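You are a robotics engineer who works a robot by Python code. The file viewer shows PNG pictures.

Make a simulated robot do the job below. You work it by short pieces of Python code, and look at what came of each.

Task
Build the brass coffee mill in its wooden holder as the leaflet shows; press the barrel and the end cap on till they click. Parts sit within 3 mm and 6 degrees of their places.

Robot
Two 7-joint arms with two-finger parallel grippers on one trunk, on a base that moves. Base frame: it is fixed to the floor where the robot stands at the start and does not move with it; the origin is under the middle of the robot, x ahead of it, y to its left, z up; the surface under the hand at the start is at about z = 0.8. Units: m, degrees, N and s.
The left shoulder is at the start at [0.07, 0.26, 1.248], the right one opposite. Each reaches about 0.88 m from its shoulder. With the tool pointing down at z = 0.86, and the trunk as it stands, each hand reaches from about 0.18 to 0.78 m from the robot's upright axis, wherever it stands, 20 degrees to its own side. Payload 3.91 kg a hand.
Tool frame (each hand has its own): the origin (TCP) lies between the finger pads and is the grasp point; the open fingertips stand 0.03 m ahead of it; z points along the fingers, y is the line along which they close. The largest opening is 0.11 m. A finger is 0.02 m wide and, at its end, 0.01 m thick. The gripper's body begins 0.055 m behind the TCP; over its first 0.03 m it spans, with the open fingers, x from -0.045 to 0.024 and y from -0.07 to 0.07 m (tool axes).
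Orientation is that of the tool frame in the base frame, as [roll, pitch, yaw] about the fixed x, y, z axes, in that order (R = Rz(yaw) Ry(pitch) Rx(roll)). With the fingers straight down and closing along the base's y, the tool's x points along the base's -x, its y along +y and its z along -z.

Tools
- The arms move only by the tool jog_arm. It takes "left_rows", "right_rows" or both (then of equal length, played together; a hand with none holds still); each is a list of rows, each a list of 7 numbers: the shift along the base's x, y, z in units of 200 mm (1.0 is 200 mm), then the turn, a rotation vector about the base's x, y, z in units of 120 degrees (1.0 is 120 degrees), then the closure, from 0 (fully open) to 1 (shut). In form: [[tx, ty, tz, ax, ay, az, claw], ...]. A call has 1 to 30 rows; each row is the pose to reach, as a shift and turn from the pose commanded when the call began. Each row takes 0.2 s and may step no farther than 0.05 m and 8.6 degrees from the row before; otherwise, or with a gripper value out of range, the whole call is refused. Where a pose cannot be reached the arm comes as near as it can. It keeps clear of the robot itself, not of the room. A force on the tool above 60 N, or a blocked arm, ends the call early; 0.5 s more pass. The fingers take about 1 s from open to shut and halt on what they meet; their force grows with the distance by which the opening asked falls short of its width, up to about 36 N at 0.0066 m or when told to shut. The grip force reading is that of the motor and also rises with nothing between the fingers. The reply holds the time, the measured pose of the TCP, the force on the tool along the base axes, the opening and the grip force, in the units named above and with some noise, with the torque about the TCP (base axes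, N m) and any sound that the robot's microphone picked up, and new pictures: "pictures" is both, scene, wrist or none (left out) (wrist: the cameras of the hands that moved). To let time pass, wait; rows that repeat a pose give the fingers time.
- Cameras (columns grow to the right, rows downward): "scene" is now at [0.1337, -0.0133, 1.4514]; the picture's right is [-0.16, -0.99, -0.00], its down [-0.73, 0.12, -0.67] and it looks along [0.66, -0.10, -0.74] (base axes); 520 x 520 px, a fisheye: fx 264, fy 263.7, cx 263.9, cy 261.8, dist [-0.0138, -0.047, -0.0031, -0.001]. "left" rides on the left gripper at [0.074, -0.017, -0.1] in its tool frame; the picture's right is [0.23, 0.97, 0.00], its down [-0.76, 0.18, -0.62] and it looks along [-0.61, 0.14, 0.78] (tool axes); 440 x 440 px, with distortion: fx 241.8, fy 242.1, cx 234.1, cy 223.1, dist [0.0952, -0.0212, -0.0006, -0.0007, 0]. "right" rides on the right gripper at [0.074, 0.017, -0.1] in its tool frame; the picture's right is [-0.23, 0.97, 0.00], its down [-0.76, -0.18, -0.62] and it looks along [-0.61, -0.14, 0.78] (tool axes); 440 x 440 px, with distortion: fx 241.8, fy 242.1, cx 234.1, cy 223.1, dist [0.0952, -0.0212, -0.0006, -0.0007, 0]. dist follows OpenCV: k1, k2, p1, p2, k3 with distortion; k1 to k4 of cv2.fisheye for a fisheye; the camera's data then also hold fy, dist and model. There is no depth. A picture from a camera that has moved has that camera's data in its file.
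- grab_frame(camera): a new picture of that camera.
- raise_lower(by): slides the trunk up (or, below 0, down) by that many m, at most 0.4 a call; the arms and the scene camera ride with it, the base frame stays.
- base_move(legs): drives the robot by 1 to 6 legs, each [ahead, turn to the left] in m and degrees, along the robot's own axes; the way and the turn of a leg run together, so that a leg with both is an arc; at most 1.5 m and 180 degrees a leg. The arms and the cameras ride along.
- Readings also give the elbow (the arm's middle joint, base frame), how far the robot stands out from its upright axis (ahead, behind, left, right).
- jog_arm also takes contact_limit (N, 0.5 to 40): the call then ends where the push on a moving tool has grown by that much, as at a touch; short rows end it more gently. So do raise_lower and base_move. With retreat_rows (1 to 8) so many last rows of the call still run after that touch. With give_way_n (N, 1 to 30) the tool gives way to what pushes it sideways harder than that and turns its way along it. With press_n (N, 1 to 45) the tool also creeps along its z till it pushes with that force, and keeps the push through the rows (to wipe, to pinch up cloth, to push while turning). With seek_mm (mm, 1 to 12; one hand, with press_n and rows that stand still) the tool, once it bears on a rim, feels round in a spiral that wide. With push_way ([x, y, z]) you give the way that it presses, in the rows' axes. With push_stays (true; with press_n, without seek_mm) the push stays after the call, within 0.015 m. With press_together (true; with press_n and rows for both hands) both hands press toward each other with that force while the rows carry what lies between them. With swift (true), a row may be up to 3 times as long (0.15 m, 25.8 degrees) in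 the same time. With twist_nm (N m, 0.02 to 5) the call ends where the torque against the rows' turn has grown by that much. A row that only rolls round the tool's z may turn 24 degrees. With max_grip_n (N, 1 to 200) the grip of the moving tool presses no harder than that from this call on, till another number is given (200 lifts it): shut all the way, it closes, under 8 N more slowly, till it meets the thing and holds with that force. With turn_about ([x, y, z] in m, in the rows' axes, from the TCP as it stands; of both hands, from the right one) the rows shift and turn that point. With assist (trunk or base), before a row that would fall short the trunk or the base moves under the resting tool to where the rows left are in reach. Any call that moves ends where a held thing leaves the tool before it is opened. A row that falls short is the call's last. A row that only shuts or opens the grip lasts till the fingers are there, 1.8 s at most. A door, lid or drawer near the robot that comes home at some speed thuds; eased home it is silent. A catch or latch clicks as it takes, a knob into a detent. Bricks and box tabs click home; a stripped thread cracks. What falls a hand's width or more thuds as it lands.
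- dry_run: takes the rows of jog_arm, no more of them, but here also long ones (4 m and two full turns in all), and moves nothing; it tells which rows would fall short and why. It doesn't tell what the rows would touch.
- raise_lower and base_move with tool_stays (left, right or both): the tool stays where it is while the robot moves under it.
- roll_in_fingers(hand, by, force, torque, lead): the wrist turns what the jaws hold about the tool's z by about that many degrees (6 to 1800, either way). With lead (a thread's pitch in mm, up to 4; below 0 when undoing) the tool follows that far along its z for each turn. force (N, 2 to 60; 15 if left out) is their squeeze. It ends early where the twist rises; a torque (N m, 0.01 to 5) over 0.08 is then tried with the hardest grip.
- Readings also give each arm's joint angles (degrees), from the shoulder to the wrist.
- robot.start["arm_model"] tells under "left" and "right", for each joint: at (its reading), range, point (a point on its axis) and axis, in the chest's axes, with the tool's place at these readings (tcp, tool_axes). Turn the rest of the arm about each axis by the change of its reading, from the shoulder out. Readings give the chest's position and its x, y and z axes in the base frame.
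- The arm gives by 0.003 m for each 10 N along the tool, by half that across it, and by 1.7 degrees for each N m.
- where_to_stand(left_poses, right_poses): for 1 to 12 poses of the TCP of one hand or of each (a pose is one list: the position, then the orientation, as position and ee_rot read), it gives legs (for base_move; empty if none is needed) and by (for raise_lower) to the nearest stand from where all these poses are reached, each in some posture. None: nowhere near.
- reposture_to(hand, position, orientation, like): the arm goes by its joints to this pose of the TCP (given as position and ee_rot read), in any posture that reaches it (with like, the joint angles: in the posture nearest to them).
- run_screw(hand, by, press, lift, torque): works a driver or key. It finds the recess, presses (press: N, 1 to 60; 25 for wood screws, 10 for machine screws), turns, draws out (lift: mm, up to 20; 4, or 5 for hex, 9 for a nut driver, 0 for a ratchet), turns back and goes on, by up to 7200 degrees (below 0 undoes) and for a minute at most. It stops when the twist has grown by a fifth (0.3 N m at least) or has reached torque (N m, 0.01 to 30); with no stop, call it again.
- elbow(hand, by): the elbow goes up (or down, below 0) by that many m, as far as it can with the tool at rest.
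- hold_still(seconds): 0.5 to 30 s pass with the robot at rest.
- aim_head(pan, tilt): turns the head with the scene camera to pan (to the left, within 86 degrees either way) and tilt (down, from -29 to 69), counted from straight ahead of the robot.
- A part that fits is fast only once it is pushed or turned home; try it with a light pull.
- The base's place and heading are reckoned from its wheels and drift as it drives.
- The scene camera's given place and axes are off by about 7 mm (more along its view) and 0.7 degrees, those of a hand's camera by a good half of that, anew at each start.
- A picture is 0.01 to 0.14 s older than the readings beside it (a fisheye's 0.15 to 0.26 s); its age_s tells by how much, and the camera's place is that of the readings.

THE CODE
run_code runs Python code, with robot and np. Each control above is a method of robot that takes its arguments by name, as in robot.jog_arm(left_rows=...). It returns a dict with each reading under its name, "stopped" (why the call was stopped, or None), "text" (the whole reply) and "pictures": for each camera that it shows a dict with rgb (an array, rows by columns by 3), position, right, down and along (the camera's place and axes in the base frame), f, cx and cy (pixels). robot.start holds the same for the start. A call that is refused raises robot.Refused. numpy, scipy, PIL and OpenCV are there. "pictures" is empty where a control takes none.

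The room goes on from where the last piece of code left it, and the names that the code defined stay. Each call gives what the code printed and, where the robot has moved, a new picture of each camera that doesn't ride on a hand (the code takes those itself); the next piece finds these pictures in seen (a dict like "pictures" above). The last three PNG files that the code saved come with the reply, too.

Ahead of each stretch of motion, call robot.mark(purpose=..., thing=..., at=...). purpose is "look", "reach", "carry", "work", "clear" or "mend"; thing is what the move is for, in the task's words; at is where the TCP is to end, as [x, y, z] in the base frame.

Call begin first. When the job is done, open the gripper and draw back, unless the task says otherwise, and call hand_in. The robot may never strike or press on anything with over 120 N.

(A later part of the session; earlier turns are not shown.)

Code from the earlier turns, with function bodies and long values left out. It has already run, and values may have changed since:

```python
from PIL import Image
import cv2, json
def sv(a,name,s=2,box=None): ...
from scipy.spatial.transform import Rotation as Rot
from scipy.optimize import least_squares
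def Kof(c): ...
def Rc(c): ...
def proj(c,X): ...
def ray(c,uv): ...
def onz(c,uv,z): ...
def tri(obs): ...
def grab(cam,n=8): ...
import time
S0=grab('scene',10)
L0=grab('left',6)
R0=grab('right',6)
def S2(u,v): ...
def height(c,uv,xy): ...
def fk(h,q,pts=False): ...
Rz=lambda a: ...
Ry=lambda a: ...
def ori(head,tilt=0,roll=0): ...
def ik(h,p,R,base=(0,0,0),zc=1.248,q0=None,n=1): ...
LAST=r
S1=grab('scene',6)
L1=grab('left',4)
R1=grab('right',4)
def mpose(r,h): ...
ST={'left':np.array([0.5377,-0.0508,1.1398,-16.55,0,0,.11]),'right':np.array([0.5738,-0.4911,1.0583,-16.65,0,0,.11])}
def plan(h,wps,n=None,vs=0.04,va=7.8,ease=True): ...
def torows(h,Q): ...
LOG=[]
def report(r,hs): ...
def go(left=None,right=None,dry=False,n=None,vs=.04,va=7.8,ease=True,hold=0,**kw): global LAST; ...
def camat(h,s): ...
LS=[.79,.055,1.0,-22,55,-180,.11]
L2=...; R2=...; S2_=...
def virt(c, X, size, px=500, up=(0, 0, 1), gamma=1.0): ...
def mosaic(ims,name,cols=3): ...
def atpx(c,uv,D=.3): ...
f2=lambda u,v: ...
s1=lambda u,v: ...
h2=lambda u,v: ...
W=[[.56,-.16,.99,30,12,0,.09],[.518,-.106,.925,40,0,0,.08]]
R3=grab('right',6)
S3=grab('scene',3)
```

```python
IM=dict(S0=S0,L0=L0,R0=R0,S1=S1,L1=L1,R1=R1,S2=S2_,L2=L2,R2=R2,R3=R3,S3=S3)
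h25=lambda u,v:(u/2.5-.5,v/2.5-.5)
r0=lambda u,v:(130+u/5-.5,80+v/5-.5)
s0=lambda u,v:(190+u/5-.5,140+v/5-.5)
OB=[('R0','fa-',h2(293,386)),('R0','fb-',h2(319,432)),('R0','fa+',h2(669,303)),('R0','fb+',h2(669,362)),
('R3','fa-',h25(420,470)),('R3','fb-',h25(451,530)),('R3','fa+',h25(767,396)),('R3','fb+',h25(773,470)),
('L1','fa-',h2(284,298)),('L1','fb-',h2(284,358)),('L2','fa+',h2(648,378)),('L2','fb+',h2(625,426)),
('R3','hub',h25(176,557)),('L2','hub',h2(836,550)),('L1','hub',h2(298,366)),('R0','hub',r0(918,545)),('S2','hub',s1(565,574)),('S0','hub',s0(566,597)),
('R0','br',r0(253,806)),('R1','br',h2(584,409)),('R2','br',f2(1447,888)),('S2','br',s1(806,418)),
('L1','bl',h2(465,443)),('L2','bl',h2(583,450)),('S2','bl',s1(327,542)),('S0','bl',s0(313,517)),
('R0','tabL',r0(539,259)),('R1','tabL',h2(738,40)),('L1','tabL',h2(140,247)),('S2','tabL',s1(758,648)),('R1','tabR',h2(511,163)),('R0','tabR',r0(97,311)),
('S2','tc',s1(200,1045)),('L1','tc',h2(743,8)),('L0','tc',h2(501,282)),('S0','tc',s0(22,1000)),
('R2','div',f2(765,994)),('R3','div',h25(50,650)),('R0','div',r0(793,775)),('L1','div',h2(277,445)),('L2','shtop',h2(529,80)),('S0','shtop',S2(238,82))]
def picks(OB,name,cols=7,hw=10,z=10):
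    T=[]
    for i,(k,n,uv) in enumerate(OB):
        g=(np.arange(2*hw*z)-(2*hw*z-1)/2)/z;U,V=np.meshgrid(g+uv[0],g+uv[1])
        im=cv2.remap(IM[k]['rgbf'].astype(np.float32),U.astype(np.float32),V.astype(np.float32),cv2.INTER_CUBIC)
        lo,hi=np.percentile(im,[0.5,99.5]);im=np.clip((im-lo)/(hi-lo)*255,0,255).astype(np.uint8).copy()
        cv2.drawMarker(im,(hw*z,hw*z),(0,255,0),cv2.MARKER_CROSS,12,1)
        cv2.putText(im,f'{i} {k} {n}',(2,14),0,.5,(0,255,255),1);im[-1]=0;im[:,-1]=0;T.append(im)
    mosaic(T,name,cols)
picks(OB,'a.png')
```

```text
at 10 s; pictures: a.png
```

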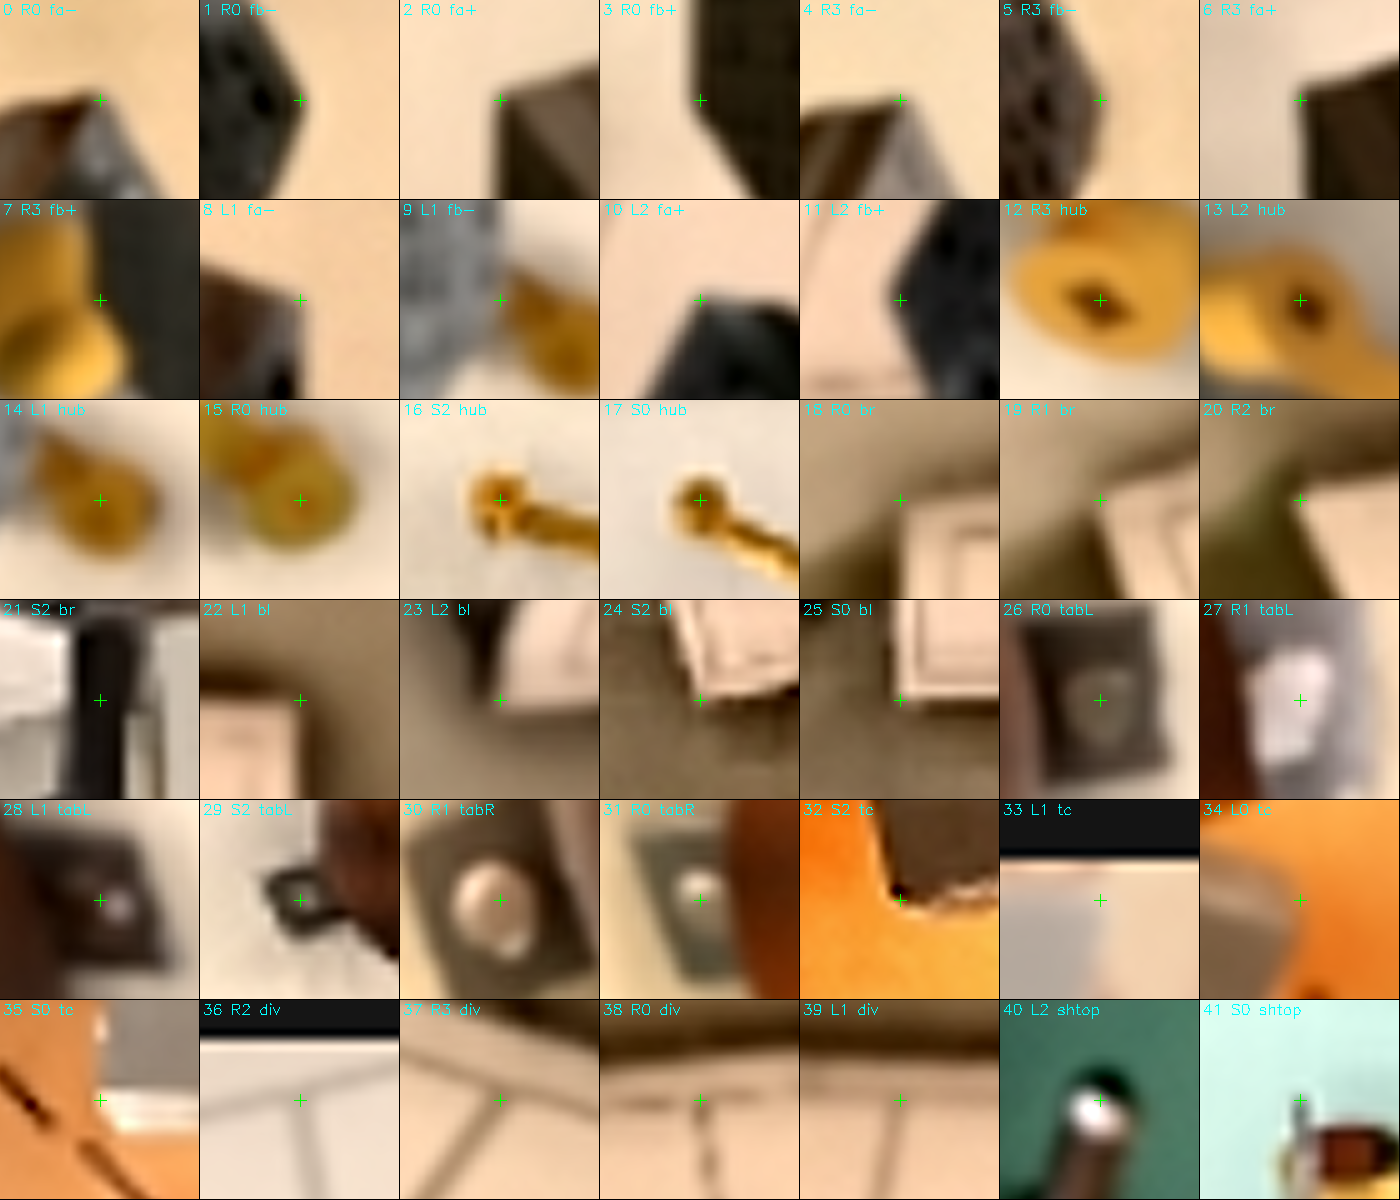

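```python
from scipy.ndimage import map_coordinates,gaussian_filter1d
corr={0:(0,-.5),1:(.5,0),2:(-.3,-.3),3:(-.6,.3),4:(.5,-.3),5:(.5,.2),6:(-.2,-.7),7:(-.7,0),8:(.3,-.3),10:(0,-.5),11:(-1,0),12:(0,.5),13:(.7,.7),14:(.4,1.6),15:(-.2,.3),16:(0,-.3),20:(-.6,-1),22:(-.3,.3),23:(-.4,.8),25:(-.5,0),26:(0,.5),27:(-1,.5),28:(.5,0),30:(-.5,.5),36:(-.3,-.6),37:(0,-.8),38:(-.2,.2),39:(-.2,-.8),40:(.3,-.3)}
OB=[(k,n,np.array(uv)+corr.get(i,(0,0))) for i,(k,n,uv) in enumerate(OB) if i not in (21,33,34,35,32)]
for h,c,r in (('right',R3,LOG[1][1]),('right',R2,LOG[0][1]),('left',L2,LOG[0][1]),('right',R0,robot.start),('left',L0,robot.start)):
    p,R=mpose(r,h);print(h,R.T@(c['position']-p),(Rc(c)@R)[2])
def circ(C,r,a): return np.array(C)+np.c_[r*np.cos(a),r*np.sin(a),0*a]
def edges(c,P,Tn,k=3,sign=0,thr=4):
    # P 3D points, Tn outward-shifted points give the side; returns subpixel edge points
    p=proj(c,P);t=np.gradient(p,axis=0);n=np.c_[t[:,1],-t[:,0]];n/=np.linalg.norm(n,axis=1)[:,None]
    n*=np.sign(((proj(c,Tn)-p)*n).sum(1))[:,None]
    s=np.arange(-k-1,k+1.01,.1);out=[]
    for pi,ni in zip(p,n):
        xy=pi+s[:,None]*ni
        if xy.min()<1 or xy.max()>c['rgbf'].shape[0]-2: continue
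        v=np.array([map_coordinates(c['rgbf'][...,j],xy[:,::-1].T,order=1) for j in range(3)])
        g=gaussian_filter1d(v,5,axis=1,order=1)*10
        m=np.linalg.norm(g,axis=0) if np.isscalar(sign) and sign==0 else (np.ones(3)/1.73*sign)@g
        i=10+np.argmax(m[10:-10])
        if m[i]>thr and 10<i<len(s)-11: out.append(xy[i])
    return np.array(out).reshape(-1,2)
def cedges(c,C,r,k=3,sign=0,arcs=((0,360),),step=6,thr=4):
    return np.vstack([edges(c,circ(C,r,a),circ(C,r*1.05,a),k,sign,thr) for a in [np.radians(np.arange(a0,a1,step)) for a0,a1 in arcs]])
def fitc(c,pts,z,r=None):
    X=onz(c,pts,z)[:,:2]
    f=lambda x:(np.linalg.norm(X-x[:2],axis=1)-(x[2] if r is None else r))*1000
    x0=np.r_[X.mean(0),np.linalg.norm(X-X.mean(0),axis=1).mean()]
    o=least_squares(f,x0,loss='soft_l1',f_scale=.2,x_scale=1e-3);return np.r_[o.x[:2],z],(o.x[2] if r is None else r),np.median(abs(o.fun))
def over(c,X,size,curves=(),pts=None,px=500,up=(0,0,1),gamma=.8):
    v=virt(c,X,size,px,up,gamma);im=v['rgb'].copy()
    for P in curves:
        for p in proj(v,P): cv2.circle(im,tuple(np.round(p).astype(int)),1,(0,255,255),-1)
    if pts is not None and len(pts):
        for p in proj(v,c['position']+ray(c,pts)): cv2.circle(im,tuple(np.round(p).astype(int)),2,(0,255,0),-1)
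    return im
AA=np.radians(np.arange(0,360,6))
def findc(c,C,r,k=3,**kw):
    for kk in (k,min(k,2)):
        p=cedges(c,C,r,kk,**kw);C,r,e=fitc(c,p,C[2])
    return C,r,e,p
CE=[];T=[]
for k,n,uv,z,r,kw in [('R3','cupO',h25(612,360),.86,.0258,dict(sign=np.array([0,0,1.]),arcs=((-60,140),))),('R3','cupI',h25(612,360),.86,.0225,dict(sign=1)),('L1','cupO',h2(394,143),.86,.0258,dict(sign=np.array([0,0,1.]),arcs=((-170,10),))),('S2','cupI',s1(493,832),.86,.0225,dict(sign=1)),
  ('R0','holeT',r0(303,328),.85,.027,dict(sign=1)),('R1','holeT',h2(629,110),.85,.027,dict(sign=1)),('S2','holeT',s1(847,594),.85,.027,dict(sign=1)),('R0','holdO',r0(303,328),.85,.055,dict(sign=1,arcs=((-100,30),))),('R1','holdO',h2(629,110),.85,.055,dict(sign=1,arcs=((-20,80),)))]:
    c=IM[k];C,r,e,p=findc(c,onz(c,uv,z),r,2.5,**kw);print(k,n,C,round(r,4),round(e,2));CE.append((k,n,p));T.append(over(c,C,r*3.4,[circ(C,r,AA)],p,400,up=(1,0,0)))
mosaic(T,'a.png')
```

```text
right [ 0.0725  0.0163 -0.1008] [-0.6055 -0.1411  0.7832]
right [ 0.074   0.0179 -0.1013] [-0.6069 -0.141   0.7821]
left [ 0.0747 -0.0167 -0.1001] [-0.6084  0.1407  0.7811]
right [ 0.0749  0.0181 -0.1   ] [-0.6077 -0.1427  0.7813]
left [ 0.0738 -0.018  -0.101 ] [-0.6078  0.1421  0.7813]
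R3 cupO [ 0.5076 -0.0991  0.86  ] 0.0243 0.08
R3 cupI [ 0.5077 -0.1003  0.86  ] 0.0227 0.27
L1 cupO [ 0.5096 -0.1003  0.86  ] 0.0236 0.22
S2 cupI [ 0.5144 -0.1038  0.86  ] 0.0228 0.45
R0 holeT [ 0.5662 -0.3915  0.85  ] 0.0247 0.23
R1 holeT [ 0.5711 -0.3943  0.85  ] 0.0254 0.35
S2 holeT [ 0.5743 -0.3936  0.85  ] 0.0253 0.39
R0 holdO [ 0.5578 -0.4449  0.85  ] 0.0028 0.08
R1 holdO [ 0.5781 -0.3917  0.85  ] 0.0493 0.34
at 10 s; pictures: a.png
```

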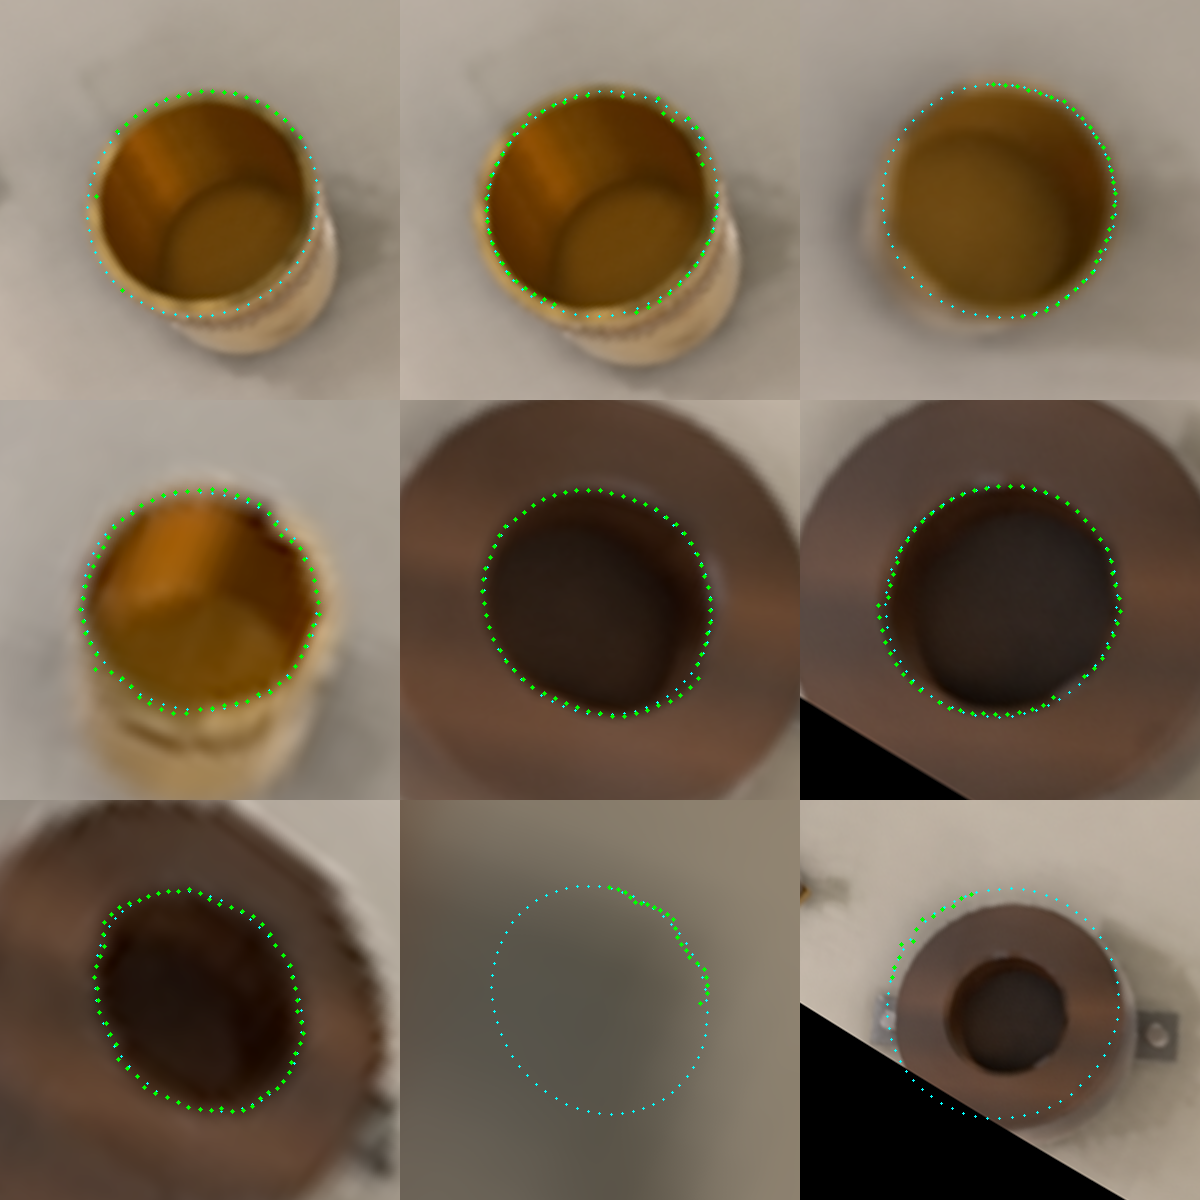

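```python
CE=[c for c in CE if (c[0],c[1]) in [('R3','cupO'),('L1','cupO'),('R0','holeT'),('R1','holeT'),('S2','holeT')]]
for k,uv,arcs in [('R0',r0(303,328),((-100,40),)),('R1',h2(629,110),((-30,70),))]:
    c=IM[k];C,r,e,p=findc(c,onz(c,uv,.85),.048,2.5,sign=1,arcs=arcs,step=4);print(k,C,r,e);CE.append((k,'holdO',p))
def nomCT(h):
    s=1 if h=='right' else -1
    a=np.array([-.6074,-.1413*s,.7817]);a/=np.linalg.norm(a);r=np.array([-.2266*s,.974,0]);r-=a*(r@a);r/=np.linalg.norm(r)
    return np.array([.0741,.0172*s,-.1003]),np.array([r,np.cross(a,r),a])
CT={h:nomCT(h) for h in ('left','right')}
CAM={'S':'scene','L':'left','R':'right'}
WID={'R0':.11,'R3':.0811,'L1':.11,'L2':.11}
def light(c): return {k:v for k,v in c.items() if k not in('rgb','rgbf','r')}
def adj(c,m,n=None,drift=None):
    o=dict(c);M=Rc(c)
    p=c['position']+M.T@m[:3]*1e-3;M=cv2.Rodrigues(np.radians(m[3:6]))[0]@M
    if n is not None: p=p+n[:3]*1e-3;M=M@cv2.Rodrigues(np.radians(n[3:6]))[0].T
    if drift is not None: Z=Rz(drift[2]);p=Z@p+[drift[0]*1e-3,drift[1]*1e-3,0];M=M@Z.T
    o['position']=p;o['right'],o['down'],o['along']=M;o['f']=c['f']*(1+m[6]/100);o['fy']=c['fy']*(1+m[6]/100);return o
def toolcam(h,c):
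    o=dict(c);o['position']=CT[h][0];o['right'],o['down'],o['along']=CT[h][1];return o
CIR={'cupO':('cup','cupz',[.508,-.099],.86,.0243),'holeT':('H','Hz',[.571,-.394],.85,.025),'holdO':('H','Hz',[.571,-.394],.85,.048)}
SOL={}
def BA(verbose=True,extra=None):
    V={};PR={}
    def add(k,v,s=None): V[k]=np.array(SOL.get(k,v),float).ravel();PR[k]=None if s is None else (np.array(v,float).ravel(),np.array(s,float))
    add('scene',np.zeros(7),[5,5,8,.6,.6,.6,.3])
    for h in('left','right'):add(h,np.zeros(7),[2.5,2.5,4,.35,.35,.35,.3])
    add('drift',np.zeros(3),[5,5,.6]);add('fing',[9,30,0],[2,.7,.4])
    ks=sorted({o[0] for o in OB if o[1][:2] not in('fa','fb')}|{o[0] for o in CE})
    for k in ks:add('n'+k,np.zeros(6),np.array([.4,.4,.4,.05,.05,.05])*(3 if k[1:]=='1' else 1))
    pn=sorted({o[1] for o in OB if o[1][:2] not in('fa','fb')})
    for n in pn:add('p'+n,tri([(IM[k],uv) for k,m,uv in OB if m==n])[0]*1000)
    for n,(a,b,xy,z,r) in CIR.items():
        if any(o[1]==n for o in CE): add(a,np.array(xy)*1000);add(b,z*1000);add('r'+n,r*1000)
    keys=list(V);ix=np.cumsum([0]+[len(V[k]) for k in keys]);LI={k:light(IM[k]) for k in IM}
    def f(x,show=False):
        v={k:x[ix[i]:ix[i+1]] for i,k in enumerate(keys)};res=[(v[k]-PR[k][0])/PR[k][1] for k in keys if PR[k] is not None]
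        C={k:adj(LI[k],v[CAM[k[0]]],v['n'+k],v['drift'] if k[1:]=='0' else None) for k in ks}
        for k,n,uv in OB:
            if n[:2] in('fa','fb'):
                h=CAM[k[0]];c=adj(toolcam(h,LI[k]),v[h]);fg=v['fing']*1e-3
                e=proj(c,[fg[0]*(1 if n[1]=='a' else -1),(WID[k]/2+fg[2])*(1 if n[2]=='+' else -1),fg[1]])[0]-uv
            else: e=proj(C[k],v['p'+n]*1e-3)[0]-uv
            res.append(e/.4)
            if show and np.abs(e).max()>.7:print('   ',k,n,e.round(1))
        for k,n,p in CE:
            a,b=CIR[n][:2];X=onz(C[k],p,v[b][0]*1e-3);D=np.linalg.norm(X.mean(0)-C[k]['position'])
            e=(np.linalg.norm(X[:,:2]*1e3-v[a],axis=1)-v['r'+n][0])/(D*1e3/242);res.append(e/.3/np.sqrt(max(1,len(p)/6)))
            if show and np.sqrt((e**2).mean())>.35:print('   ',k,n,np.sqrt((e**2).mean()).round(2))
        if extra:res.append(extra(v))
        return np.concatenate(res)
    o=least_squares(f,np.concatenate([V[k] for k in keys]),loss='soft_l1',f_scale=2,max_nfev=25)
    sd=np.sqrt(np.diag(np.linalg.pinv(o.jac.T@o.jac)));f(o.x,True)
    for i,k in enumerate(keys):
        SOL[k]=o.x[ix[i]:ix[i+1]]
        if verbose and k[0]!='n':print(k,SOL[k].round(2),'+-',sd[ix[i]:ix[i+1]].round(2))
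def cal(k): return adj(IM[k],SOL[CAM[k[0]]],SOL.get('n'+k),SOL['drift'] if k[1:]=='0' else None)
t0=time.time();BA();print(time.time()-t0)
```

```text
R0 [ 0.5667 -0.392   0.85  ] 0.04782018949139708 0.09748076948268292
R1 [ 0.5717 -0.3944  0.85  ] 0.04855922122448619 0.11334368124132216
    R3 fb+ [-0.3 -1. ]
    R3 cupO 0.47
    R0 holeT 0.4
    R1 holeT 0.48
scene [-2.15  2.74 -4.45  0.05 -0.13 -0.1  -0.07] +- [4.17 4.15 3.66 0.29 0.29 0.2  0.29]
left [-0.36  2.7  -3.38  0.16 -0.09  0.06  0.12] +- [0.55 0.72 0.97 0.18 0.17 0.12 0.29]
right [-0.72 -0.19  1.    0.27  0.6  -0.17 -0.28] +- [0.48 0.69 1.08 0.21 0.16 0.08 0.3 ]
drift [ 2.57 -1.15  0.38] +- [1.47 2.3  0.18]
fing [ 9.55 29.42  0.62] +- [0.1  0.67 0.29]
pbl [808.48 -71.86 805.37] +- [1.09 0.98 1.95]
pbr [ 764.4  -488.91  806.31] +- [2.3  1.71 2.56]
pdiv [ 789.95 -280.49  812.7 ] +- [1.71 0.7  1.52]
phub [ 699.5  -231.07  811.27] +- [1.03 0.73 1.36]
pshtop [904.8    4.37 996.28] +- [3.82 2.12 3.17]
ptabL [ 583.54 -331.94  803.1 ] +- [1.01 0.9  1.95]
ptabR [ 568.87 -460.85  806.66] +- [1.19 1.3  3.06]
cup [512.22 -99.94] +- [0.97 0.71]
cupz [853.34] +- [2.92]
rcupO [24.86] +- [0.49]
H [ 575.91 -396.47] +- [1.03 0.93]
Hz [837.57] +- [2.1]
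rholeT [26.09] +- [0.2]
rholdO [50.56] +- [0.38]
2.8807473182678223
at 10 s; pictures: none, as the robot has not moved
```

```python
cnt=[3]
def snap(h,n=5):
    cnt[0]+=1;k=h[0].upper()+str(cnt[0]);c=grab(h,n);IM[k]=c
    if h!='scene':
        c['st']=ST[h].copy();WID[k]=LAST[h+'_gripper_width'];c['mp']=mpose(LAST,h)
        R=(CT[h][1].T@Rc(c)).T
        print(k,'cam-implied TCP err mm',np.round((c['position']-R@CT[h][0]-ST[h][:3])*1000,1),np.round(Rot.from_matrix(R@ori(*ST[h][3:6]).T).as_rotvec(degrees=True),2))
    else: print(k)
    return k
def grip(h,w,**kw):
    s=ST[h].copy();s[6]=w;return go(**{h:[s]},n=1,**kw)
robot.mark(purpose='reach',thing='brass cup',at=[.5122,-.100,.867])
go(right=[[.5128,-.101,.90,40,0,0,.072],[.5128,-.101,.8675,40,0,0,.064]],vs=.025)
k=snap('right');c=cal(k)
C,r,e,p=findc(c,[.5122,-.1,.8535],.0249,3,sign=np.array([0,0,1.]),arcs=((-25,100),),step=4);print(C,r,e)
mosaic([over(c,[.5122,-.1,.84],.11,[circ([.5122,-.1,.8535],.0249,AA),circ([.5122,-.1,.80],.0249,AA)],p,800)],'a.png',1)
```

```text
right p [ 0.5123 -0.099   0.8666] err mm [-0.5  2.  -0.9] rot err [0.3 0.1 0.1] F [0.3, 0.0, -0.2] T [0.01, 0.01, -0.03] w 0.0655 g 0.0 q [90.1, -9.2, -115.6, 104.6, -64.8, -6.1, 145.6]
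stopped: None | right joints allow a turn about the tool's z of: [30.0, -330.0] | chest position: [0.1495, -0.022, 1.2472]
R4 cam-implied TCP err mm [-0.5  2.7 -0.4] [0.27 0.09 0.1 ]
[ 0.5115 -0.0977  0.8535] 0.024880735487992352 0.049737630921718734
at 12 s; pictures: scene, a.png
```

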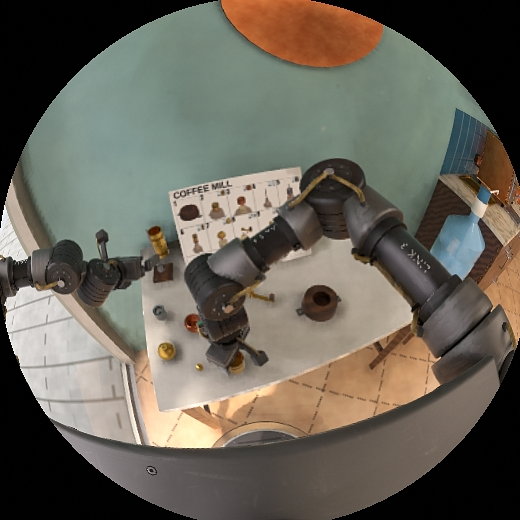

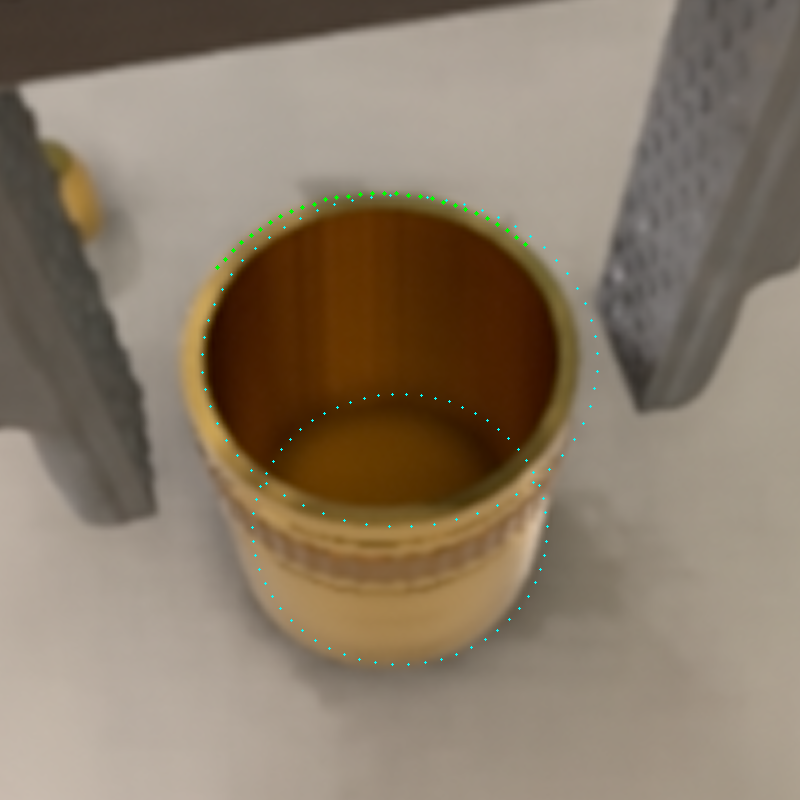

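```python
CE.append(('R4','cupO',p))
grip('right',0.0,max_grip_n=25)
k5=snap('right')
robot.mark(purpose='carry',thing='brass cup',at=[.576,-.3965,.875])
go(right=[[.515,-.112,.925,38,0,0,0],[.565,-.35,.94,14,0,0,0],[.5763,-.398,.925,10,0,0,0]],vs=.035)
k6=snap('right');ks=snap('scene',3)
mosaic([cv2.resize(IM[k5]['rgb'][40:300,120:380],None,fx=3,fy=3,interpolation=cv2.INTER_CUBIC),cv2.resize(IM[k6]['rgb'][40:300,120:380],None,fx=3,fy=3,interpolation=cv2.INTER_CUBIC)],'a.png',2)
```

```text
right p [ 0.5122 -0.0991  0.8688] err mm [-0.6  1.9  1.3] rot err [0.2 0.1 0.1] F [-0.6, 0.1, 0.7] T [0.0, 0.0, 0.0] w 0.0493 g 21.2 q [90.2, -9.3, -115.5, 104.6, -64.9, -6.0, 145.7]
stopped: None | left_mean force: [0.1, 0.14, 0.04] | right_mean force: [-0.57, 0.04, 0.23] | right joints allow a turn about the tool's z of: [30.0, -330.0] | chest position: [0.1493, -0.0221, 1.2472]
R5 cam-implied TCP err mm [-0.6  2.2  1.1] [0.25 0.19 0.13]
right p [ 0.5312 -0.1864  0.9351] err mm [-45.1 211.6  10.1] rot err [ 0.3  0.1 19.6] F [-0.9, -0.1, 0.4] T [0.0, -0.01, 0.03] w 0.0223 g 0.1 q [98.4, 5.2, -111.6, 113.9, -67.3, -0.5, 150.8]
stopped: stopped in row 6 (right hand): the held thing left the tool; the commanded pose is now the measured one | right joints allow a turn about the tool's z of: [20.0, -330.0] | chest position: [0.1506, -0.0211, 1.248] | stopped in row 6 (right hand): the held thing left the tool; the commanded pose is now the measured one
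R6 cam-implied TCP err mm [-45.3 211.4   9.9] [ 0.24  0.03 19.47]
S7
at 15 s; pictures: scene, a.png
```

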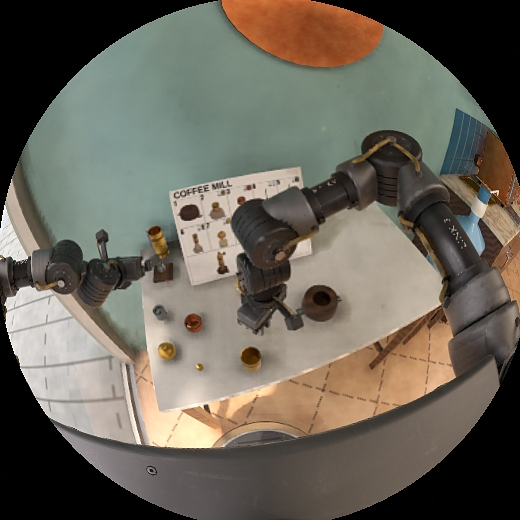

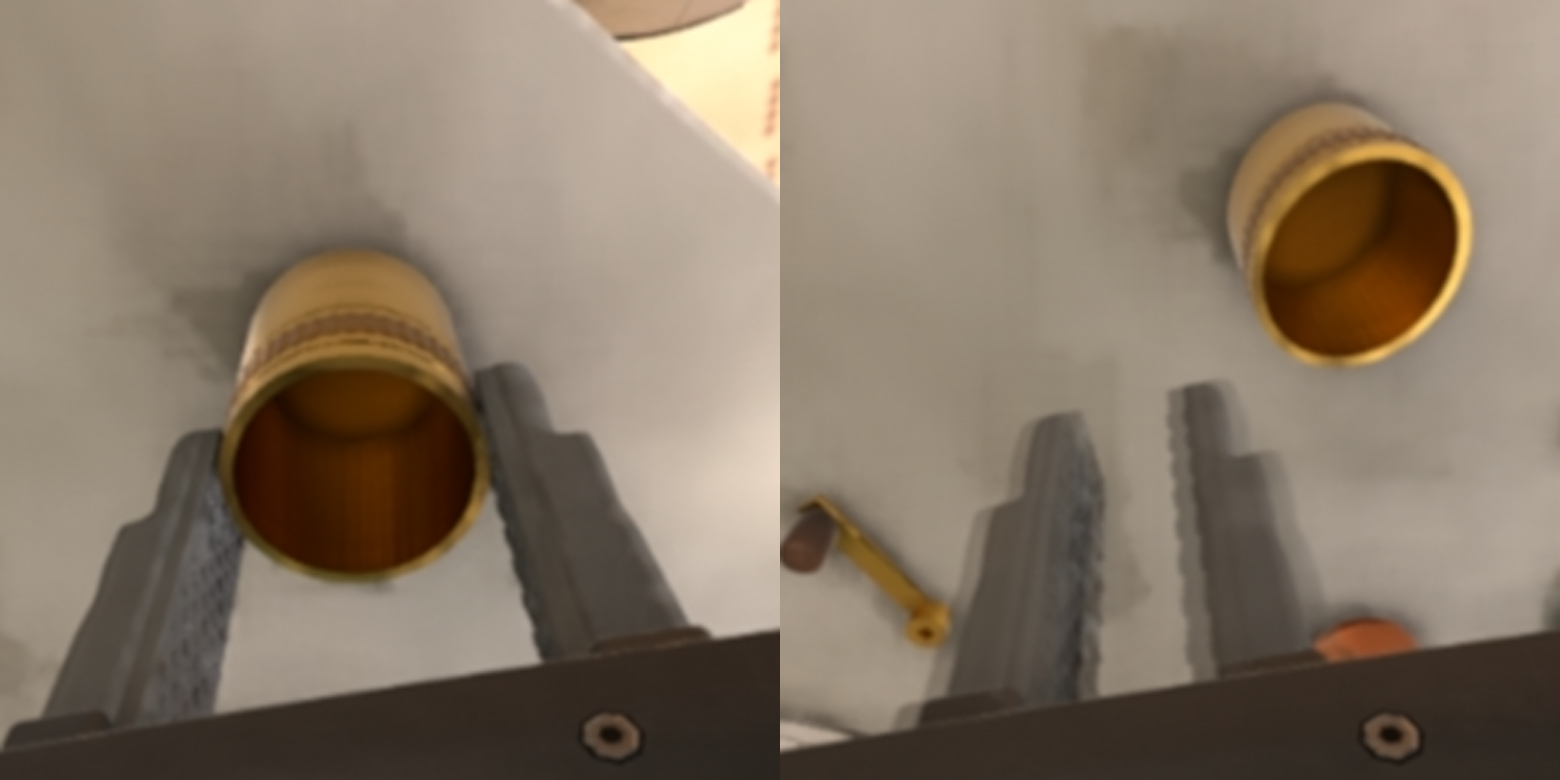

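```python
print(LAST['text'])
RCM={h:ori(*ST[h][3:6]) for h in ST}
p_,R_=mpose(LAST,'right');ST['right']=np.r_[p_,29.6,0,0,0];RCM['right']=R_
ERR={'left':[],'right':[]}
def torows(h,Q):
    R0_=RCM[h];rows=[];prev=np.zeros(3)
    for q in Q:
        v=Rot.from_matrix(ori(*q[3:6])@R0_.T).as_rotvec();a=np.linalg.norm(v)
        if a>1e-6:
            v2=v*(1-2*np.pi/a)
            if np.linalg.norm(v2-prev)<np.linalg.norm(v-prev):v=v2
        prev=v
        rows.append([float(x) for x in [*((q[:3]-ST[h][:3])/.2),*(np.degrees(v)/120),np.clip(1-q[6]/.11,0,1)]])
    return rows
def go(left=None,right=None,dry=False,n=None,vs=.04,va=7.8,ease=True,hold=0,**kw):
    global LAST,ROWS
    Wp={h:w for h,w in (('left',left),('right',right)) if w is not None}
    m=n or max(len(plan(h,w,None,vs,va,ease)) for h,w in Wp.items())
    Q={h:plan(h,w,m,vs,va,ease) for h,w in Wp.items()}
    Q={h:np.vstack([q]+[q[-1]]*hold) for h,q in Q.items()}
    a={h+'_rows':torows(h,q) for h,q in Q.items()};ROWS=a
    if dry:
        t=robot.dry_run(**a)['text'];print(m,'rows',t);return 'every row' in t
    r=robot.jog_arm(**a,**kw);LAST=r
    for h in Q:
        if r['stopped'] or 'press_n' in kw or 'give_way_n' in kw:
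            p,R=mpose(r,h);i=np.argmin([np.linalg.norm(q[:3]-p)+.1*Rot.from_matrix(ori(*q[3:6])@R.T).magnitude() for q in Q[h]])
            ST[h]=np.r_[p,Q[h][i][3:]];RCM[h]=R;ERR[h]=[]
        else: ST[h]=Q[h][-1].copy();RCM[h]=ori(*ST[h][3:6])
    LOG.append(({h:ST[h].copy() for h in ST},{k:v for k,v in r.items() if k!='pictures'}))
    report(r,Q)
    return r
k=snap('right');c=cal(k)
C0=onz(c,(120+(1358-780)/3,40+255/3),.8535);print(C0)
C,r,e,p=findc(c,C0,.0249,3,sign=np.array([0,0,1.]),arcs=((-20,160),),step=4);print(C,r,e);CUP=C
mosaic([over(c,C,.11,[circ(C,r,AA),circ([*C[:2],.80],.0249,AA)],p,700),over(cal('R5'),[.5122,-.1,.84],.11,[circ([.5115,-.0977,.8535],.0249,AA),circ([.5115,-.0977,.838],.0249,AA)],None,700)],'a.png',2)
for s,r_ in LOG: print(r_['t'],r_['left_position'],r_['left_ee_rot'],r_['chest position'],r_['chest axes'][2])
```

```text
t: 15.1
left_position: [0.7881, 0.0585, 0.9995]
left_ee_rot: [179.8, -55.0, -21.9]
left_force: [0.0, 1.3, 0.2]
left_wrist_torque: [0.04, 0.01, -0.03]
left_gripper_width: 0.11
left_finger_force: 0.0
left_joint angles: [93.8, 47.9, -113.9, 122.1, -34.9, -56.1, -44.8]
left_elbow: [0.6275, 0.3818, 1.2544]
right_position: [0.5312, -0.1864, 0.9351]
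right_ee_rot: [179.7, 0.0, -150.4]
right_force: [-0.9, -0.1, 0.4]
right_wrist_torque: [0.0, -0.01, 0.03]
right_gripper_width: 0.0223
right_finger_force: 0.1
right_joint angles: [98.4, 5.2, -111.6, 113.9, -67.3, -0.5, 150.8]
right_elbow: [0.5056, -0.4041, 1.2932]
right joints allow a turn about the tool's z of: [20.0, -330.0]
trunk travel left (down, up): [-0.757, 0.183]
robot x, y, heading: [0.1523, -0.0224, -16.9]
stands out: [0.625, 0.284, 0.599, 0.34]
chest position: [0.1506, -0.0211, 1.248]
chest axes: [[0.9584, -0.2856, 0.0001], [0.2856, 0.9584, -0.0011], [0.0002, 0.001, 1.0]]
head pan, tilt: [-8.9, 47.8]
stopped in row 6 (right hand): the held thing left the tool; the commanded pose is now the measured one
R8 cam-implied TCP err mm [-0.8 -0.2  0.1] [ 0.26  0.14 -0.14]
[ 0.4968 -0.14    0.8535]
[ 0.4987 -0.1391  0.8535] 0.022889718777945853 0.1088765401838724
7.8 [0.7904, 0.0564, 1.0001] [179.9, -55.0, -22.0] [0.1509, -0.0207, 1.2466] [0.0002, -0.0001, 1.0]
10.5 [0.7899, 0.0563, 1.0005] [179.9, -55.0, -22.0] [0.151, -0.0203, 1.2462] [0.0002, 0.0001, 1.0]
11.8 [0.7899, 0.0564, 1.0005] [179.9, -55.0, -22.0] [0.1495, -0.022, 1.2472] [0.0003, 0.0002, 1.0]
13.3 [0.7891, 0.058, 1.0003] [179.9, -55.0, -22.0] [0.1493, -0.0221, 1.2472] [0.0001, 0.0001, 1.0]
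15.1 [0.7881, 0.0585, 0.9995] [179.8, -55.0, -21.9] [0.1506, -0.0211, 1.248] [0.0002, 0.001, 1.0]
at 16 s; pictures: a.png
```

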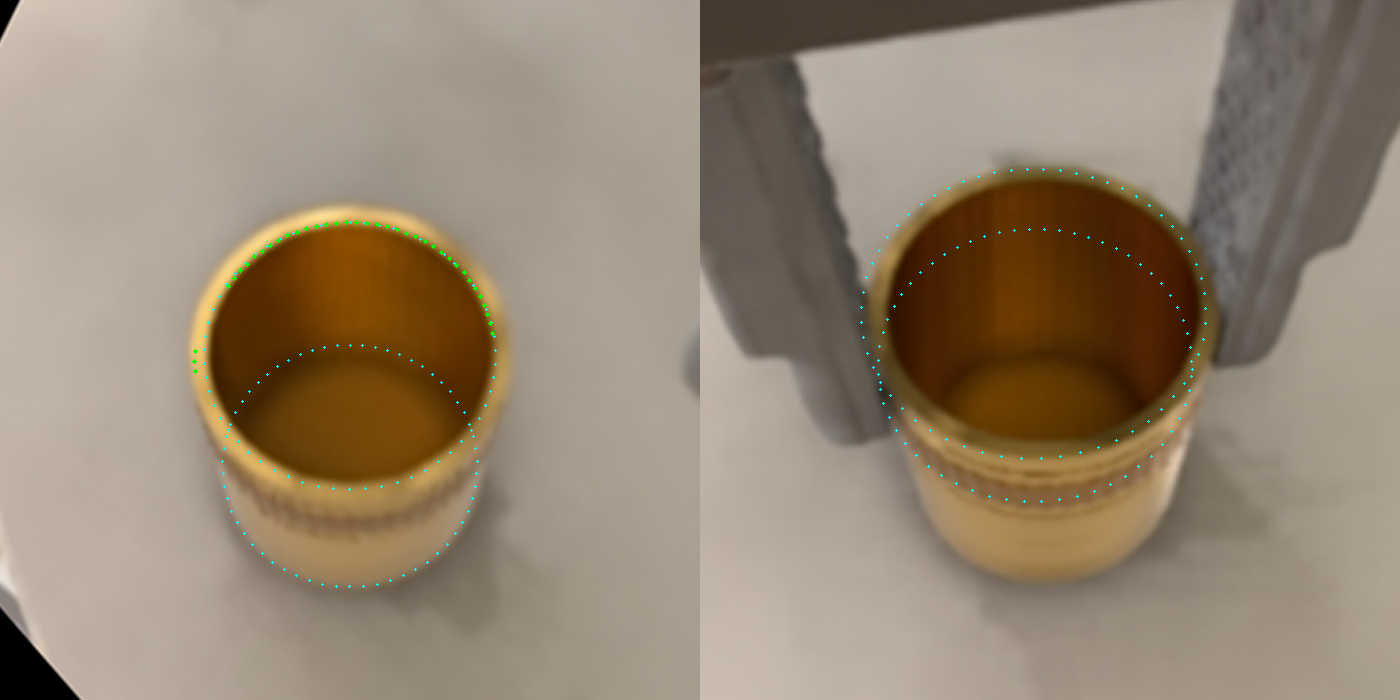

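```python
kl=snap('left')
def shift(a,b,box):
    A=a['rgbf'][box[1]:box[3],box[0]:box[2]].mean(2).astype(np.float32);B=b['rgbf'][box[1]:box[3],box[0]:box[2]].mean(2).astype(np.float32)
    W=np.eye(2,3,dtype=np.float32);cc,W=cv2.findTransformECC(A,B,W,cv2.MOTION_TRANSLATION,(3,100,1e-6),None,1);return W[:,2]
print('left image shift',shift(L2,IM[kl],(195,20,275,100)),shift(L2,IM[kl],(190,140,260,205)),'predicted by readings',proj(IM[kl],[[1,-.01,.91],[.9,0,.82]])-proj(L2,[[1,-.01,.91],[.9,0,.82]]))
for k in ('R4','R5'):
    c=adj(toolcam('right',IM[k]),SOL['right'])
    C,r,e,p=findc(c,[0,0,.0135],.0222,3,sign=1,step=4);print(k,'inner rim in tool frame',C,r,e)
mosaic([cv2.resize(IM[k]['rgb'][60:320,0:400],None,fx=3,fy=3,interpolation=cv2.INTER_CUBIC) for k in ('R4','R5')],'a.png',1)
```

```text
L9 cam-implied TCP err mm [-1.2  1.4  1. ] [ 0.    0.17 -0.13]
left image shift [-0.172  -0.1368] [-0.068 -0.165] predicted by readings [[ 0.1672 -1.373 ]
 [-0.0013 -1.3142]]
R4 inner rim in tool frame [0.0006 0.0009 0.0135] 0.022599888574272416 0.06032407774926238
R5 inner rim in tool frame [0.001  0.     0.0135] 0.0224704989568899 0.06964217191930341
at 16 s; pictures: a.png
```

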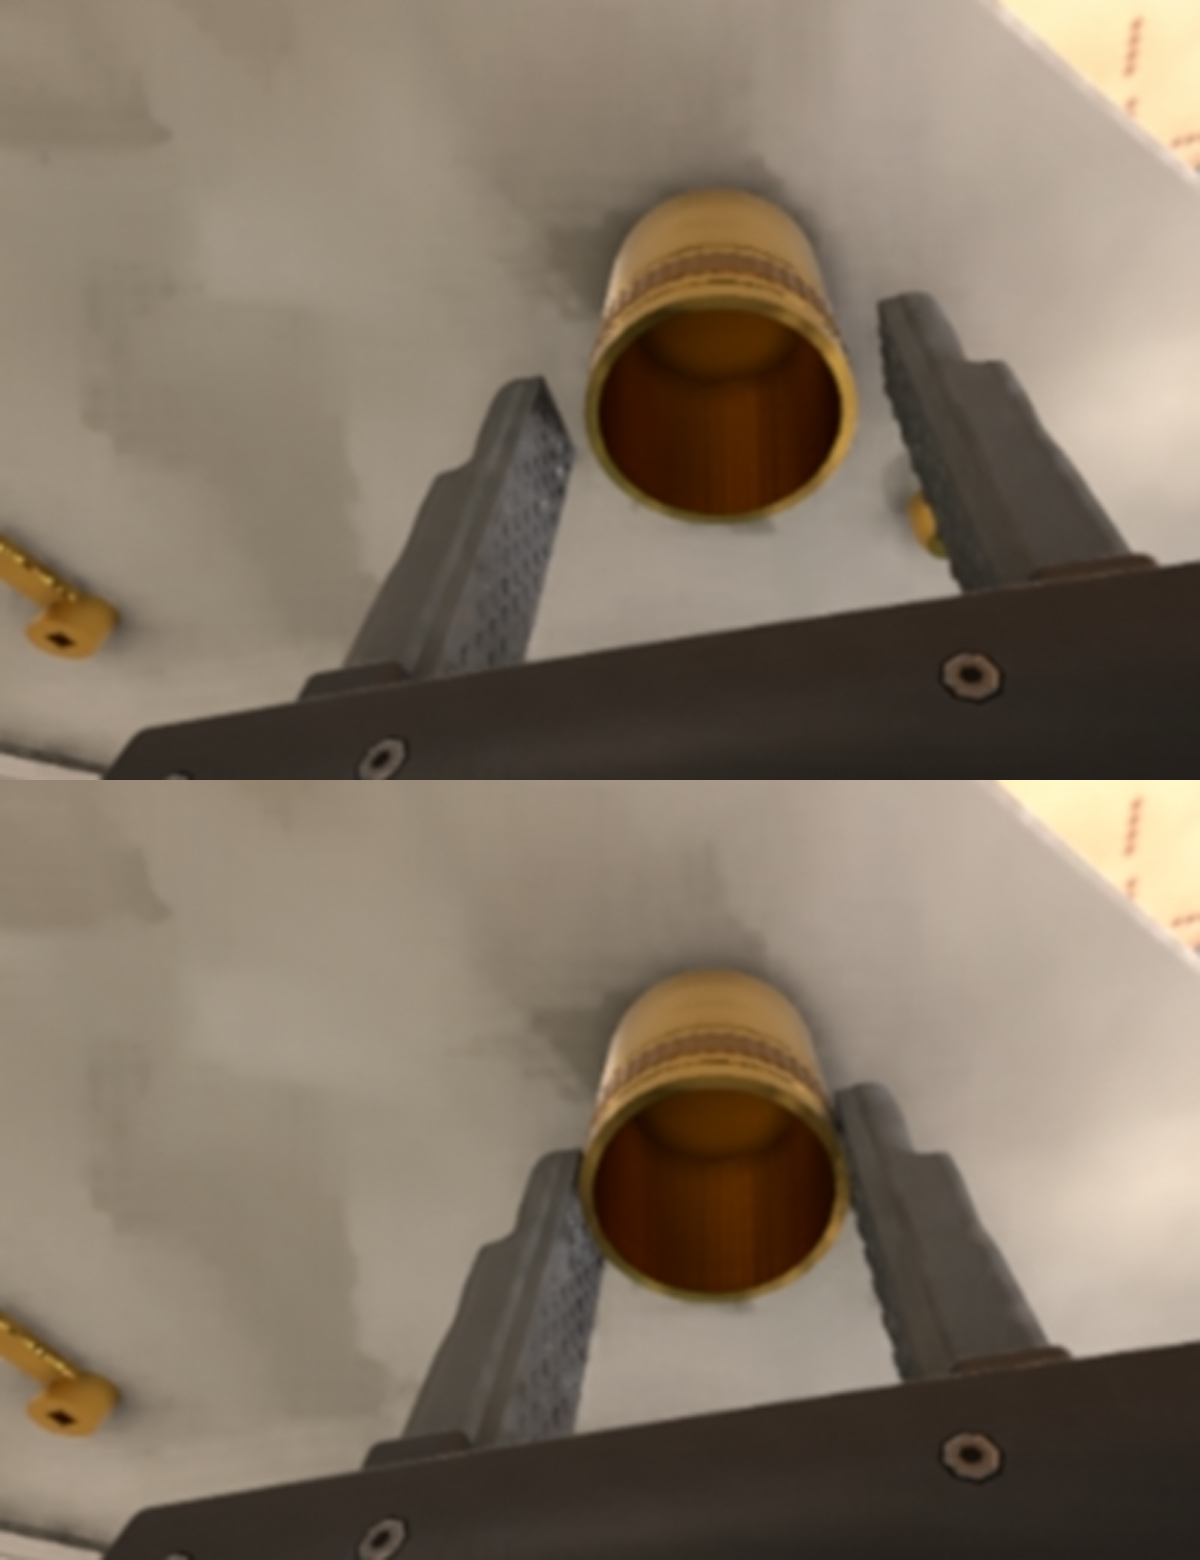

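```python
EP={'left':0,'right':1};EERR={}
def setcmd(k,pc,rc,ep):
    h=CAM[k[0]];c=IM[k]
    if 'raw' not in c: c['raw']={q:c[q] for q in('position','right','down','along')}
    R=(CT[h][1].T@Rc(c['raw'])).T
    c['err']=np.r_[(c['raw']['position']-R@CT[h][0]-pc)*1000,Rot.from_matrix(R@rc.T).as_rotvec(degrees=True)]
    c['position']=np.array(pc)+rc@CT[h][0];c['right'],c['down'],c['along']=CT[h][1]@rc.T;c['ep']=h[0]+str(ep);c['pc']=np.array(pc);c['rc']=rc
sh=np.array([-.0015,.002,.001])
setcmd('R1',np.array([0.5738,-0.4911,1.0583])+sh,ori(-16.65),0);setcmd('R2',np.array([.66,-.30,1.055])+sh,ori(4,47,3),0);setcmd('R3',[.516,-.105,.94],ori(40),0)
for k in('R4','R5'):setcmd(k,[.5128,-.101,.8675],ori(40),0)
setcmd('R8',ST['right'][:3],RCM['right'],1)
setcmd('L1',[0.5377,-0.0508,1.1398],ori(-16.55),0)
for k in('L2','L9'):setcmd(k,LS[:3],ori(*LS[3:6]),0)
def snap(h,n=5):
    cnt[0]+=1;k=h[0].upper()+str(cnt[0]);robot.grab_frame(camera=h);c=grab(h,n);IM[k]=c
    if h!='scene':
        WID[k]=LAST[h+'_gripper_width'];setcmd(k,ST[h][:3].copy(),RCM[h].copy(),EP[h]);print(k,'reading - command',c['err'].round(2))
    else: print(k)
    return k
_go=go
def go(left=None,right=None,**kw):
    r=_go(left,right,**kw)
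    if not kw.get('dry') and (r['stopped'] or 'press_n' in kw or 'give_way_n' in kw):
        for h,w in(('left',left),('right',right)):
            if w is not None:EP[h]+=1
    return r
def cc(k): return adj(IM[k],SOL[CAM[k[0]]])   # in the commanded frame
def tc(k): return adj(toolcam(CAM[k[0]],IM[k]),SOL[CAM[k[0]]]) # in the tool frame
for k,C0 in(('R3',[.512,-.1,.8535]),('R4',[.512,-.1,.8535]),('R8',CUP)):
    C,r,e,p=findc(cc(k),C0,.0224,2,sign=1,step=4);print(k,C,r,e)
CUP=C
robot.mark(purpose='mend',thing='brass cup',at=[*CUP[:2],.861])
go(right=[[CUP[0]+.008,CUP[1]-.012,.925,33,0,0,.07],[*CUP[:2],.90,34,0,0,.072],[*CUP[:2],.861,34,0,0,.066]],vs=.015)
k=snap('right');C,r,e,p=findc(tc(k),[0,0,.0075],.0224,3,sign=1,step=4);print(C,r,e)
sv(IM[k]['rgb'],'a.png',2)
```

```text
R3 [ 0.5121 -0.1008  0.8535] 0.022589825917868758 0.06548180941876557
R4 [ 0.5121 -0.1005  0.8535] 0.022705109469277607 0.057671066138817104
R8 [ 0.4996 -0.1388  0.8535] 0.022467344376641878 0.04406552930385707
right p [ 0.4983 -0.1409  0.8616] err mm [-1.3 -2.1  0.6] rot err [-0.2 -0.  -0.2] F [-1.0, 0.0, 0.4] T [0.0, 0.0, 0.01] w 0.0673 g 0.0 q [89.2, -3.5, -116.5, 110.6, -65.4, -9.9, 151.7]
stopped: None | right joints allow a turn about the tool's z of: [20.0, -330.0] | chest position: [0.151, -0.022, 1.2478]
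R10 reading - command [-0.85 -0.33  1.   -0.21  0.09 -0.21]
[-0.0012 -0.0002  0.0075] 0.022591228824929994 0.05053361356486749
at 18 s; pictures: scene, a.png
```

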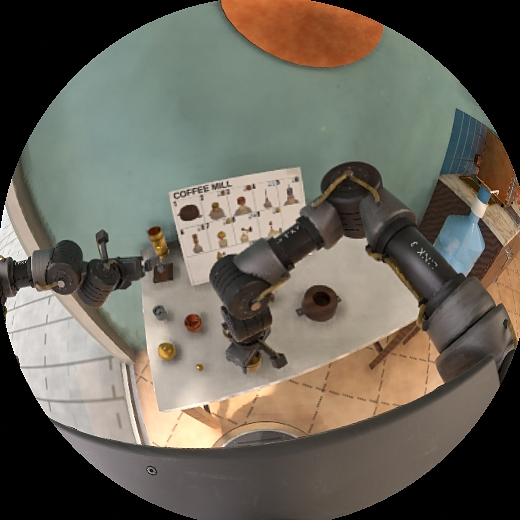

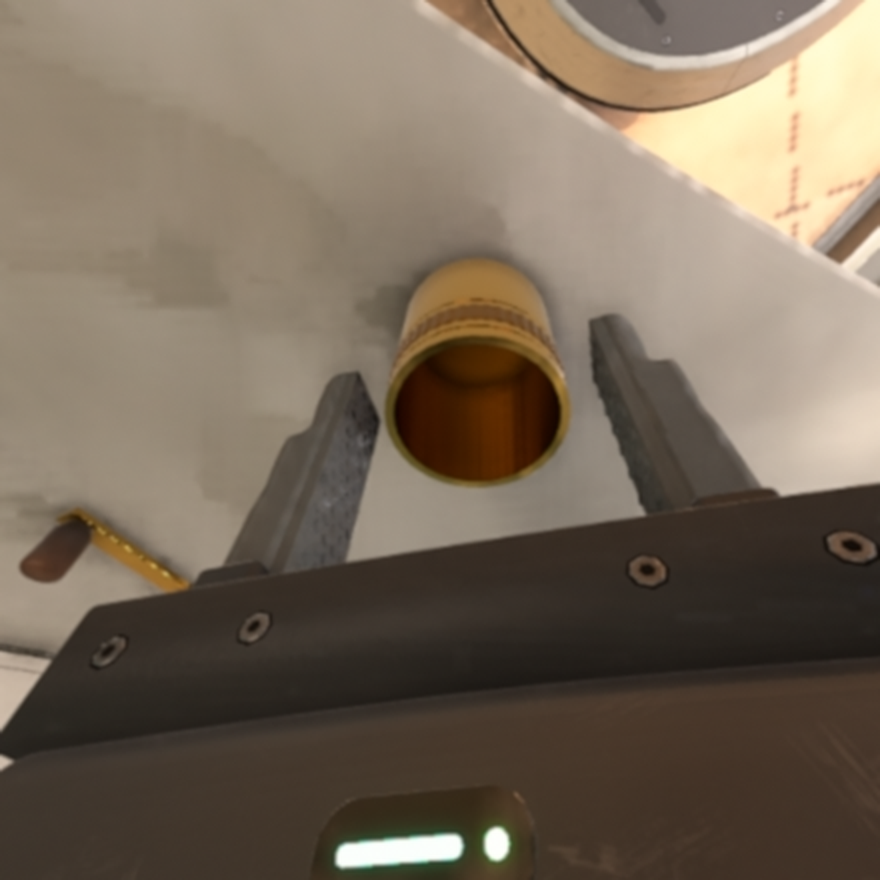

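```python
grip('right',0.0,max_grip_n=200)
k=snap('right');C,r,e,p=findc(tc(k),[0,0,.0075],.0224,3,sign=1,step=4);print(C,r,e)
s=ST['right'].copy();s[2]+=.012
go(right=[s],n=2,hold=2)
k=snap('right');C,r,e,p=findc(tc(k),[0,0,.0075],.0224,3,sign=1,step=4);print(C,r,e)
sv(IM[k]['rgb'],'a.png',2)
```

```text
right p [ 0.4998 -0.1403  0.8612] err mm [ 0.2 -1.5  0.2] rot err [-0.2 -0.  -0.2] F [-0.5, 0.0, 0.2] T [0.0, 0.02, 0.01] w 0.049 g 35.7 q [89.1, -3.5, -116.6, 110.4, -65.5, -9.8, 151.6]
stopped: None | left_mean force: [-0.11, 0.05, 0.04] | right_mean force: [-0.22, -0.07, -0.01] | right joints allow a turn about the tool's z of: [20.0, -330.0] | chest position: [0.1508, -0.022, 1.2477]
R11 reading - command [-0.37 -0.76  0.14 -0.19 -0.03 -0.18]
[-0.001  -0.0002  0.0075] 0.0227013054097988 0.047165870450267475
right p [ 0.4989 -0.1408  0.8739] err mm [-0.7 -2.   0.9] rot err [-0.2 -0.  -0.2] F [0.2, 0.3, -2.0] T [-0.06, 0.04, 0.0] w 0.049 g 36.0 q [90.5, -3.3, -115.3, 111.7, -66.3, -8.7, 152.7]
stopped: None | left_mean force: [-0.16, -0.59, 0.53] | right_mean force: [-0.21, 0.05, -1.54] | right joints allow a turn about the tool's z of: [20.0, -330.0] | chest position: [0.1512, -0.0221, 1.2477]
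R12 reading - command [-1.21 -0.95  0.33 -0.32  0.1  -0.15]
[-0.0009 -0.0002  0.0075] 0.022699798971964166 0.050789791976289106
at 20 s; pictures: scene, a.png
```

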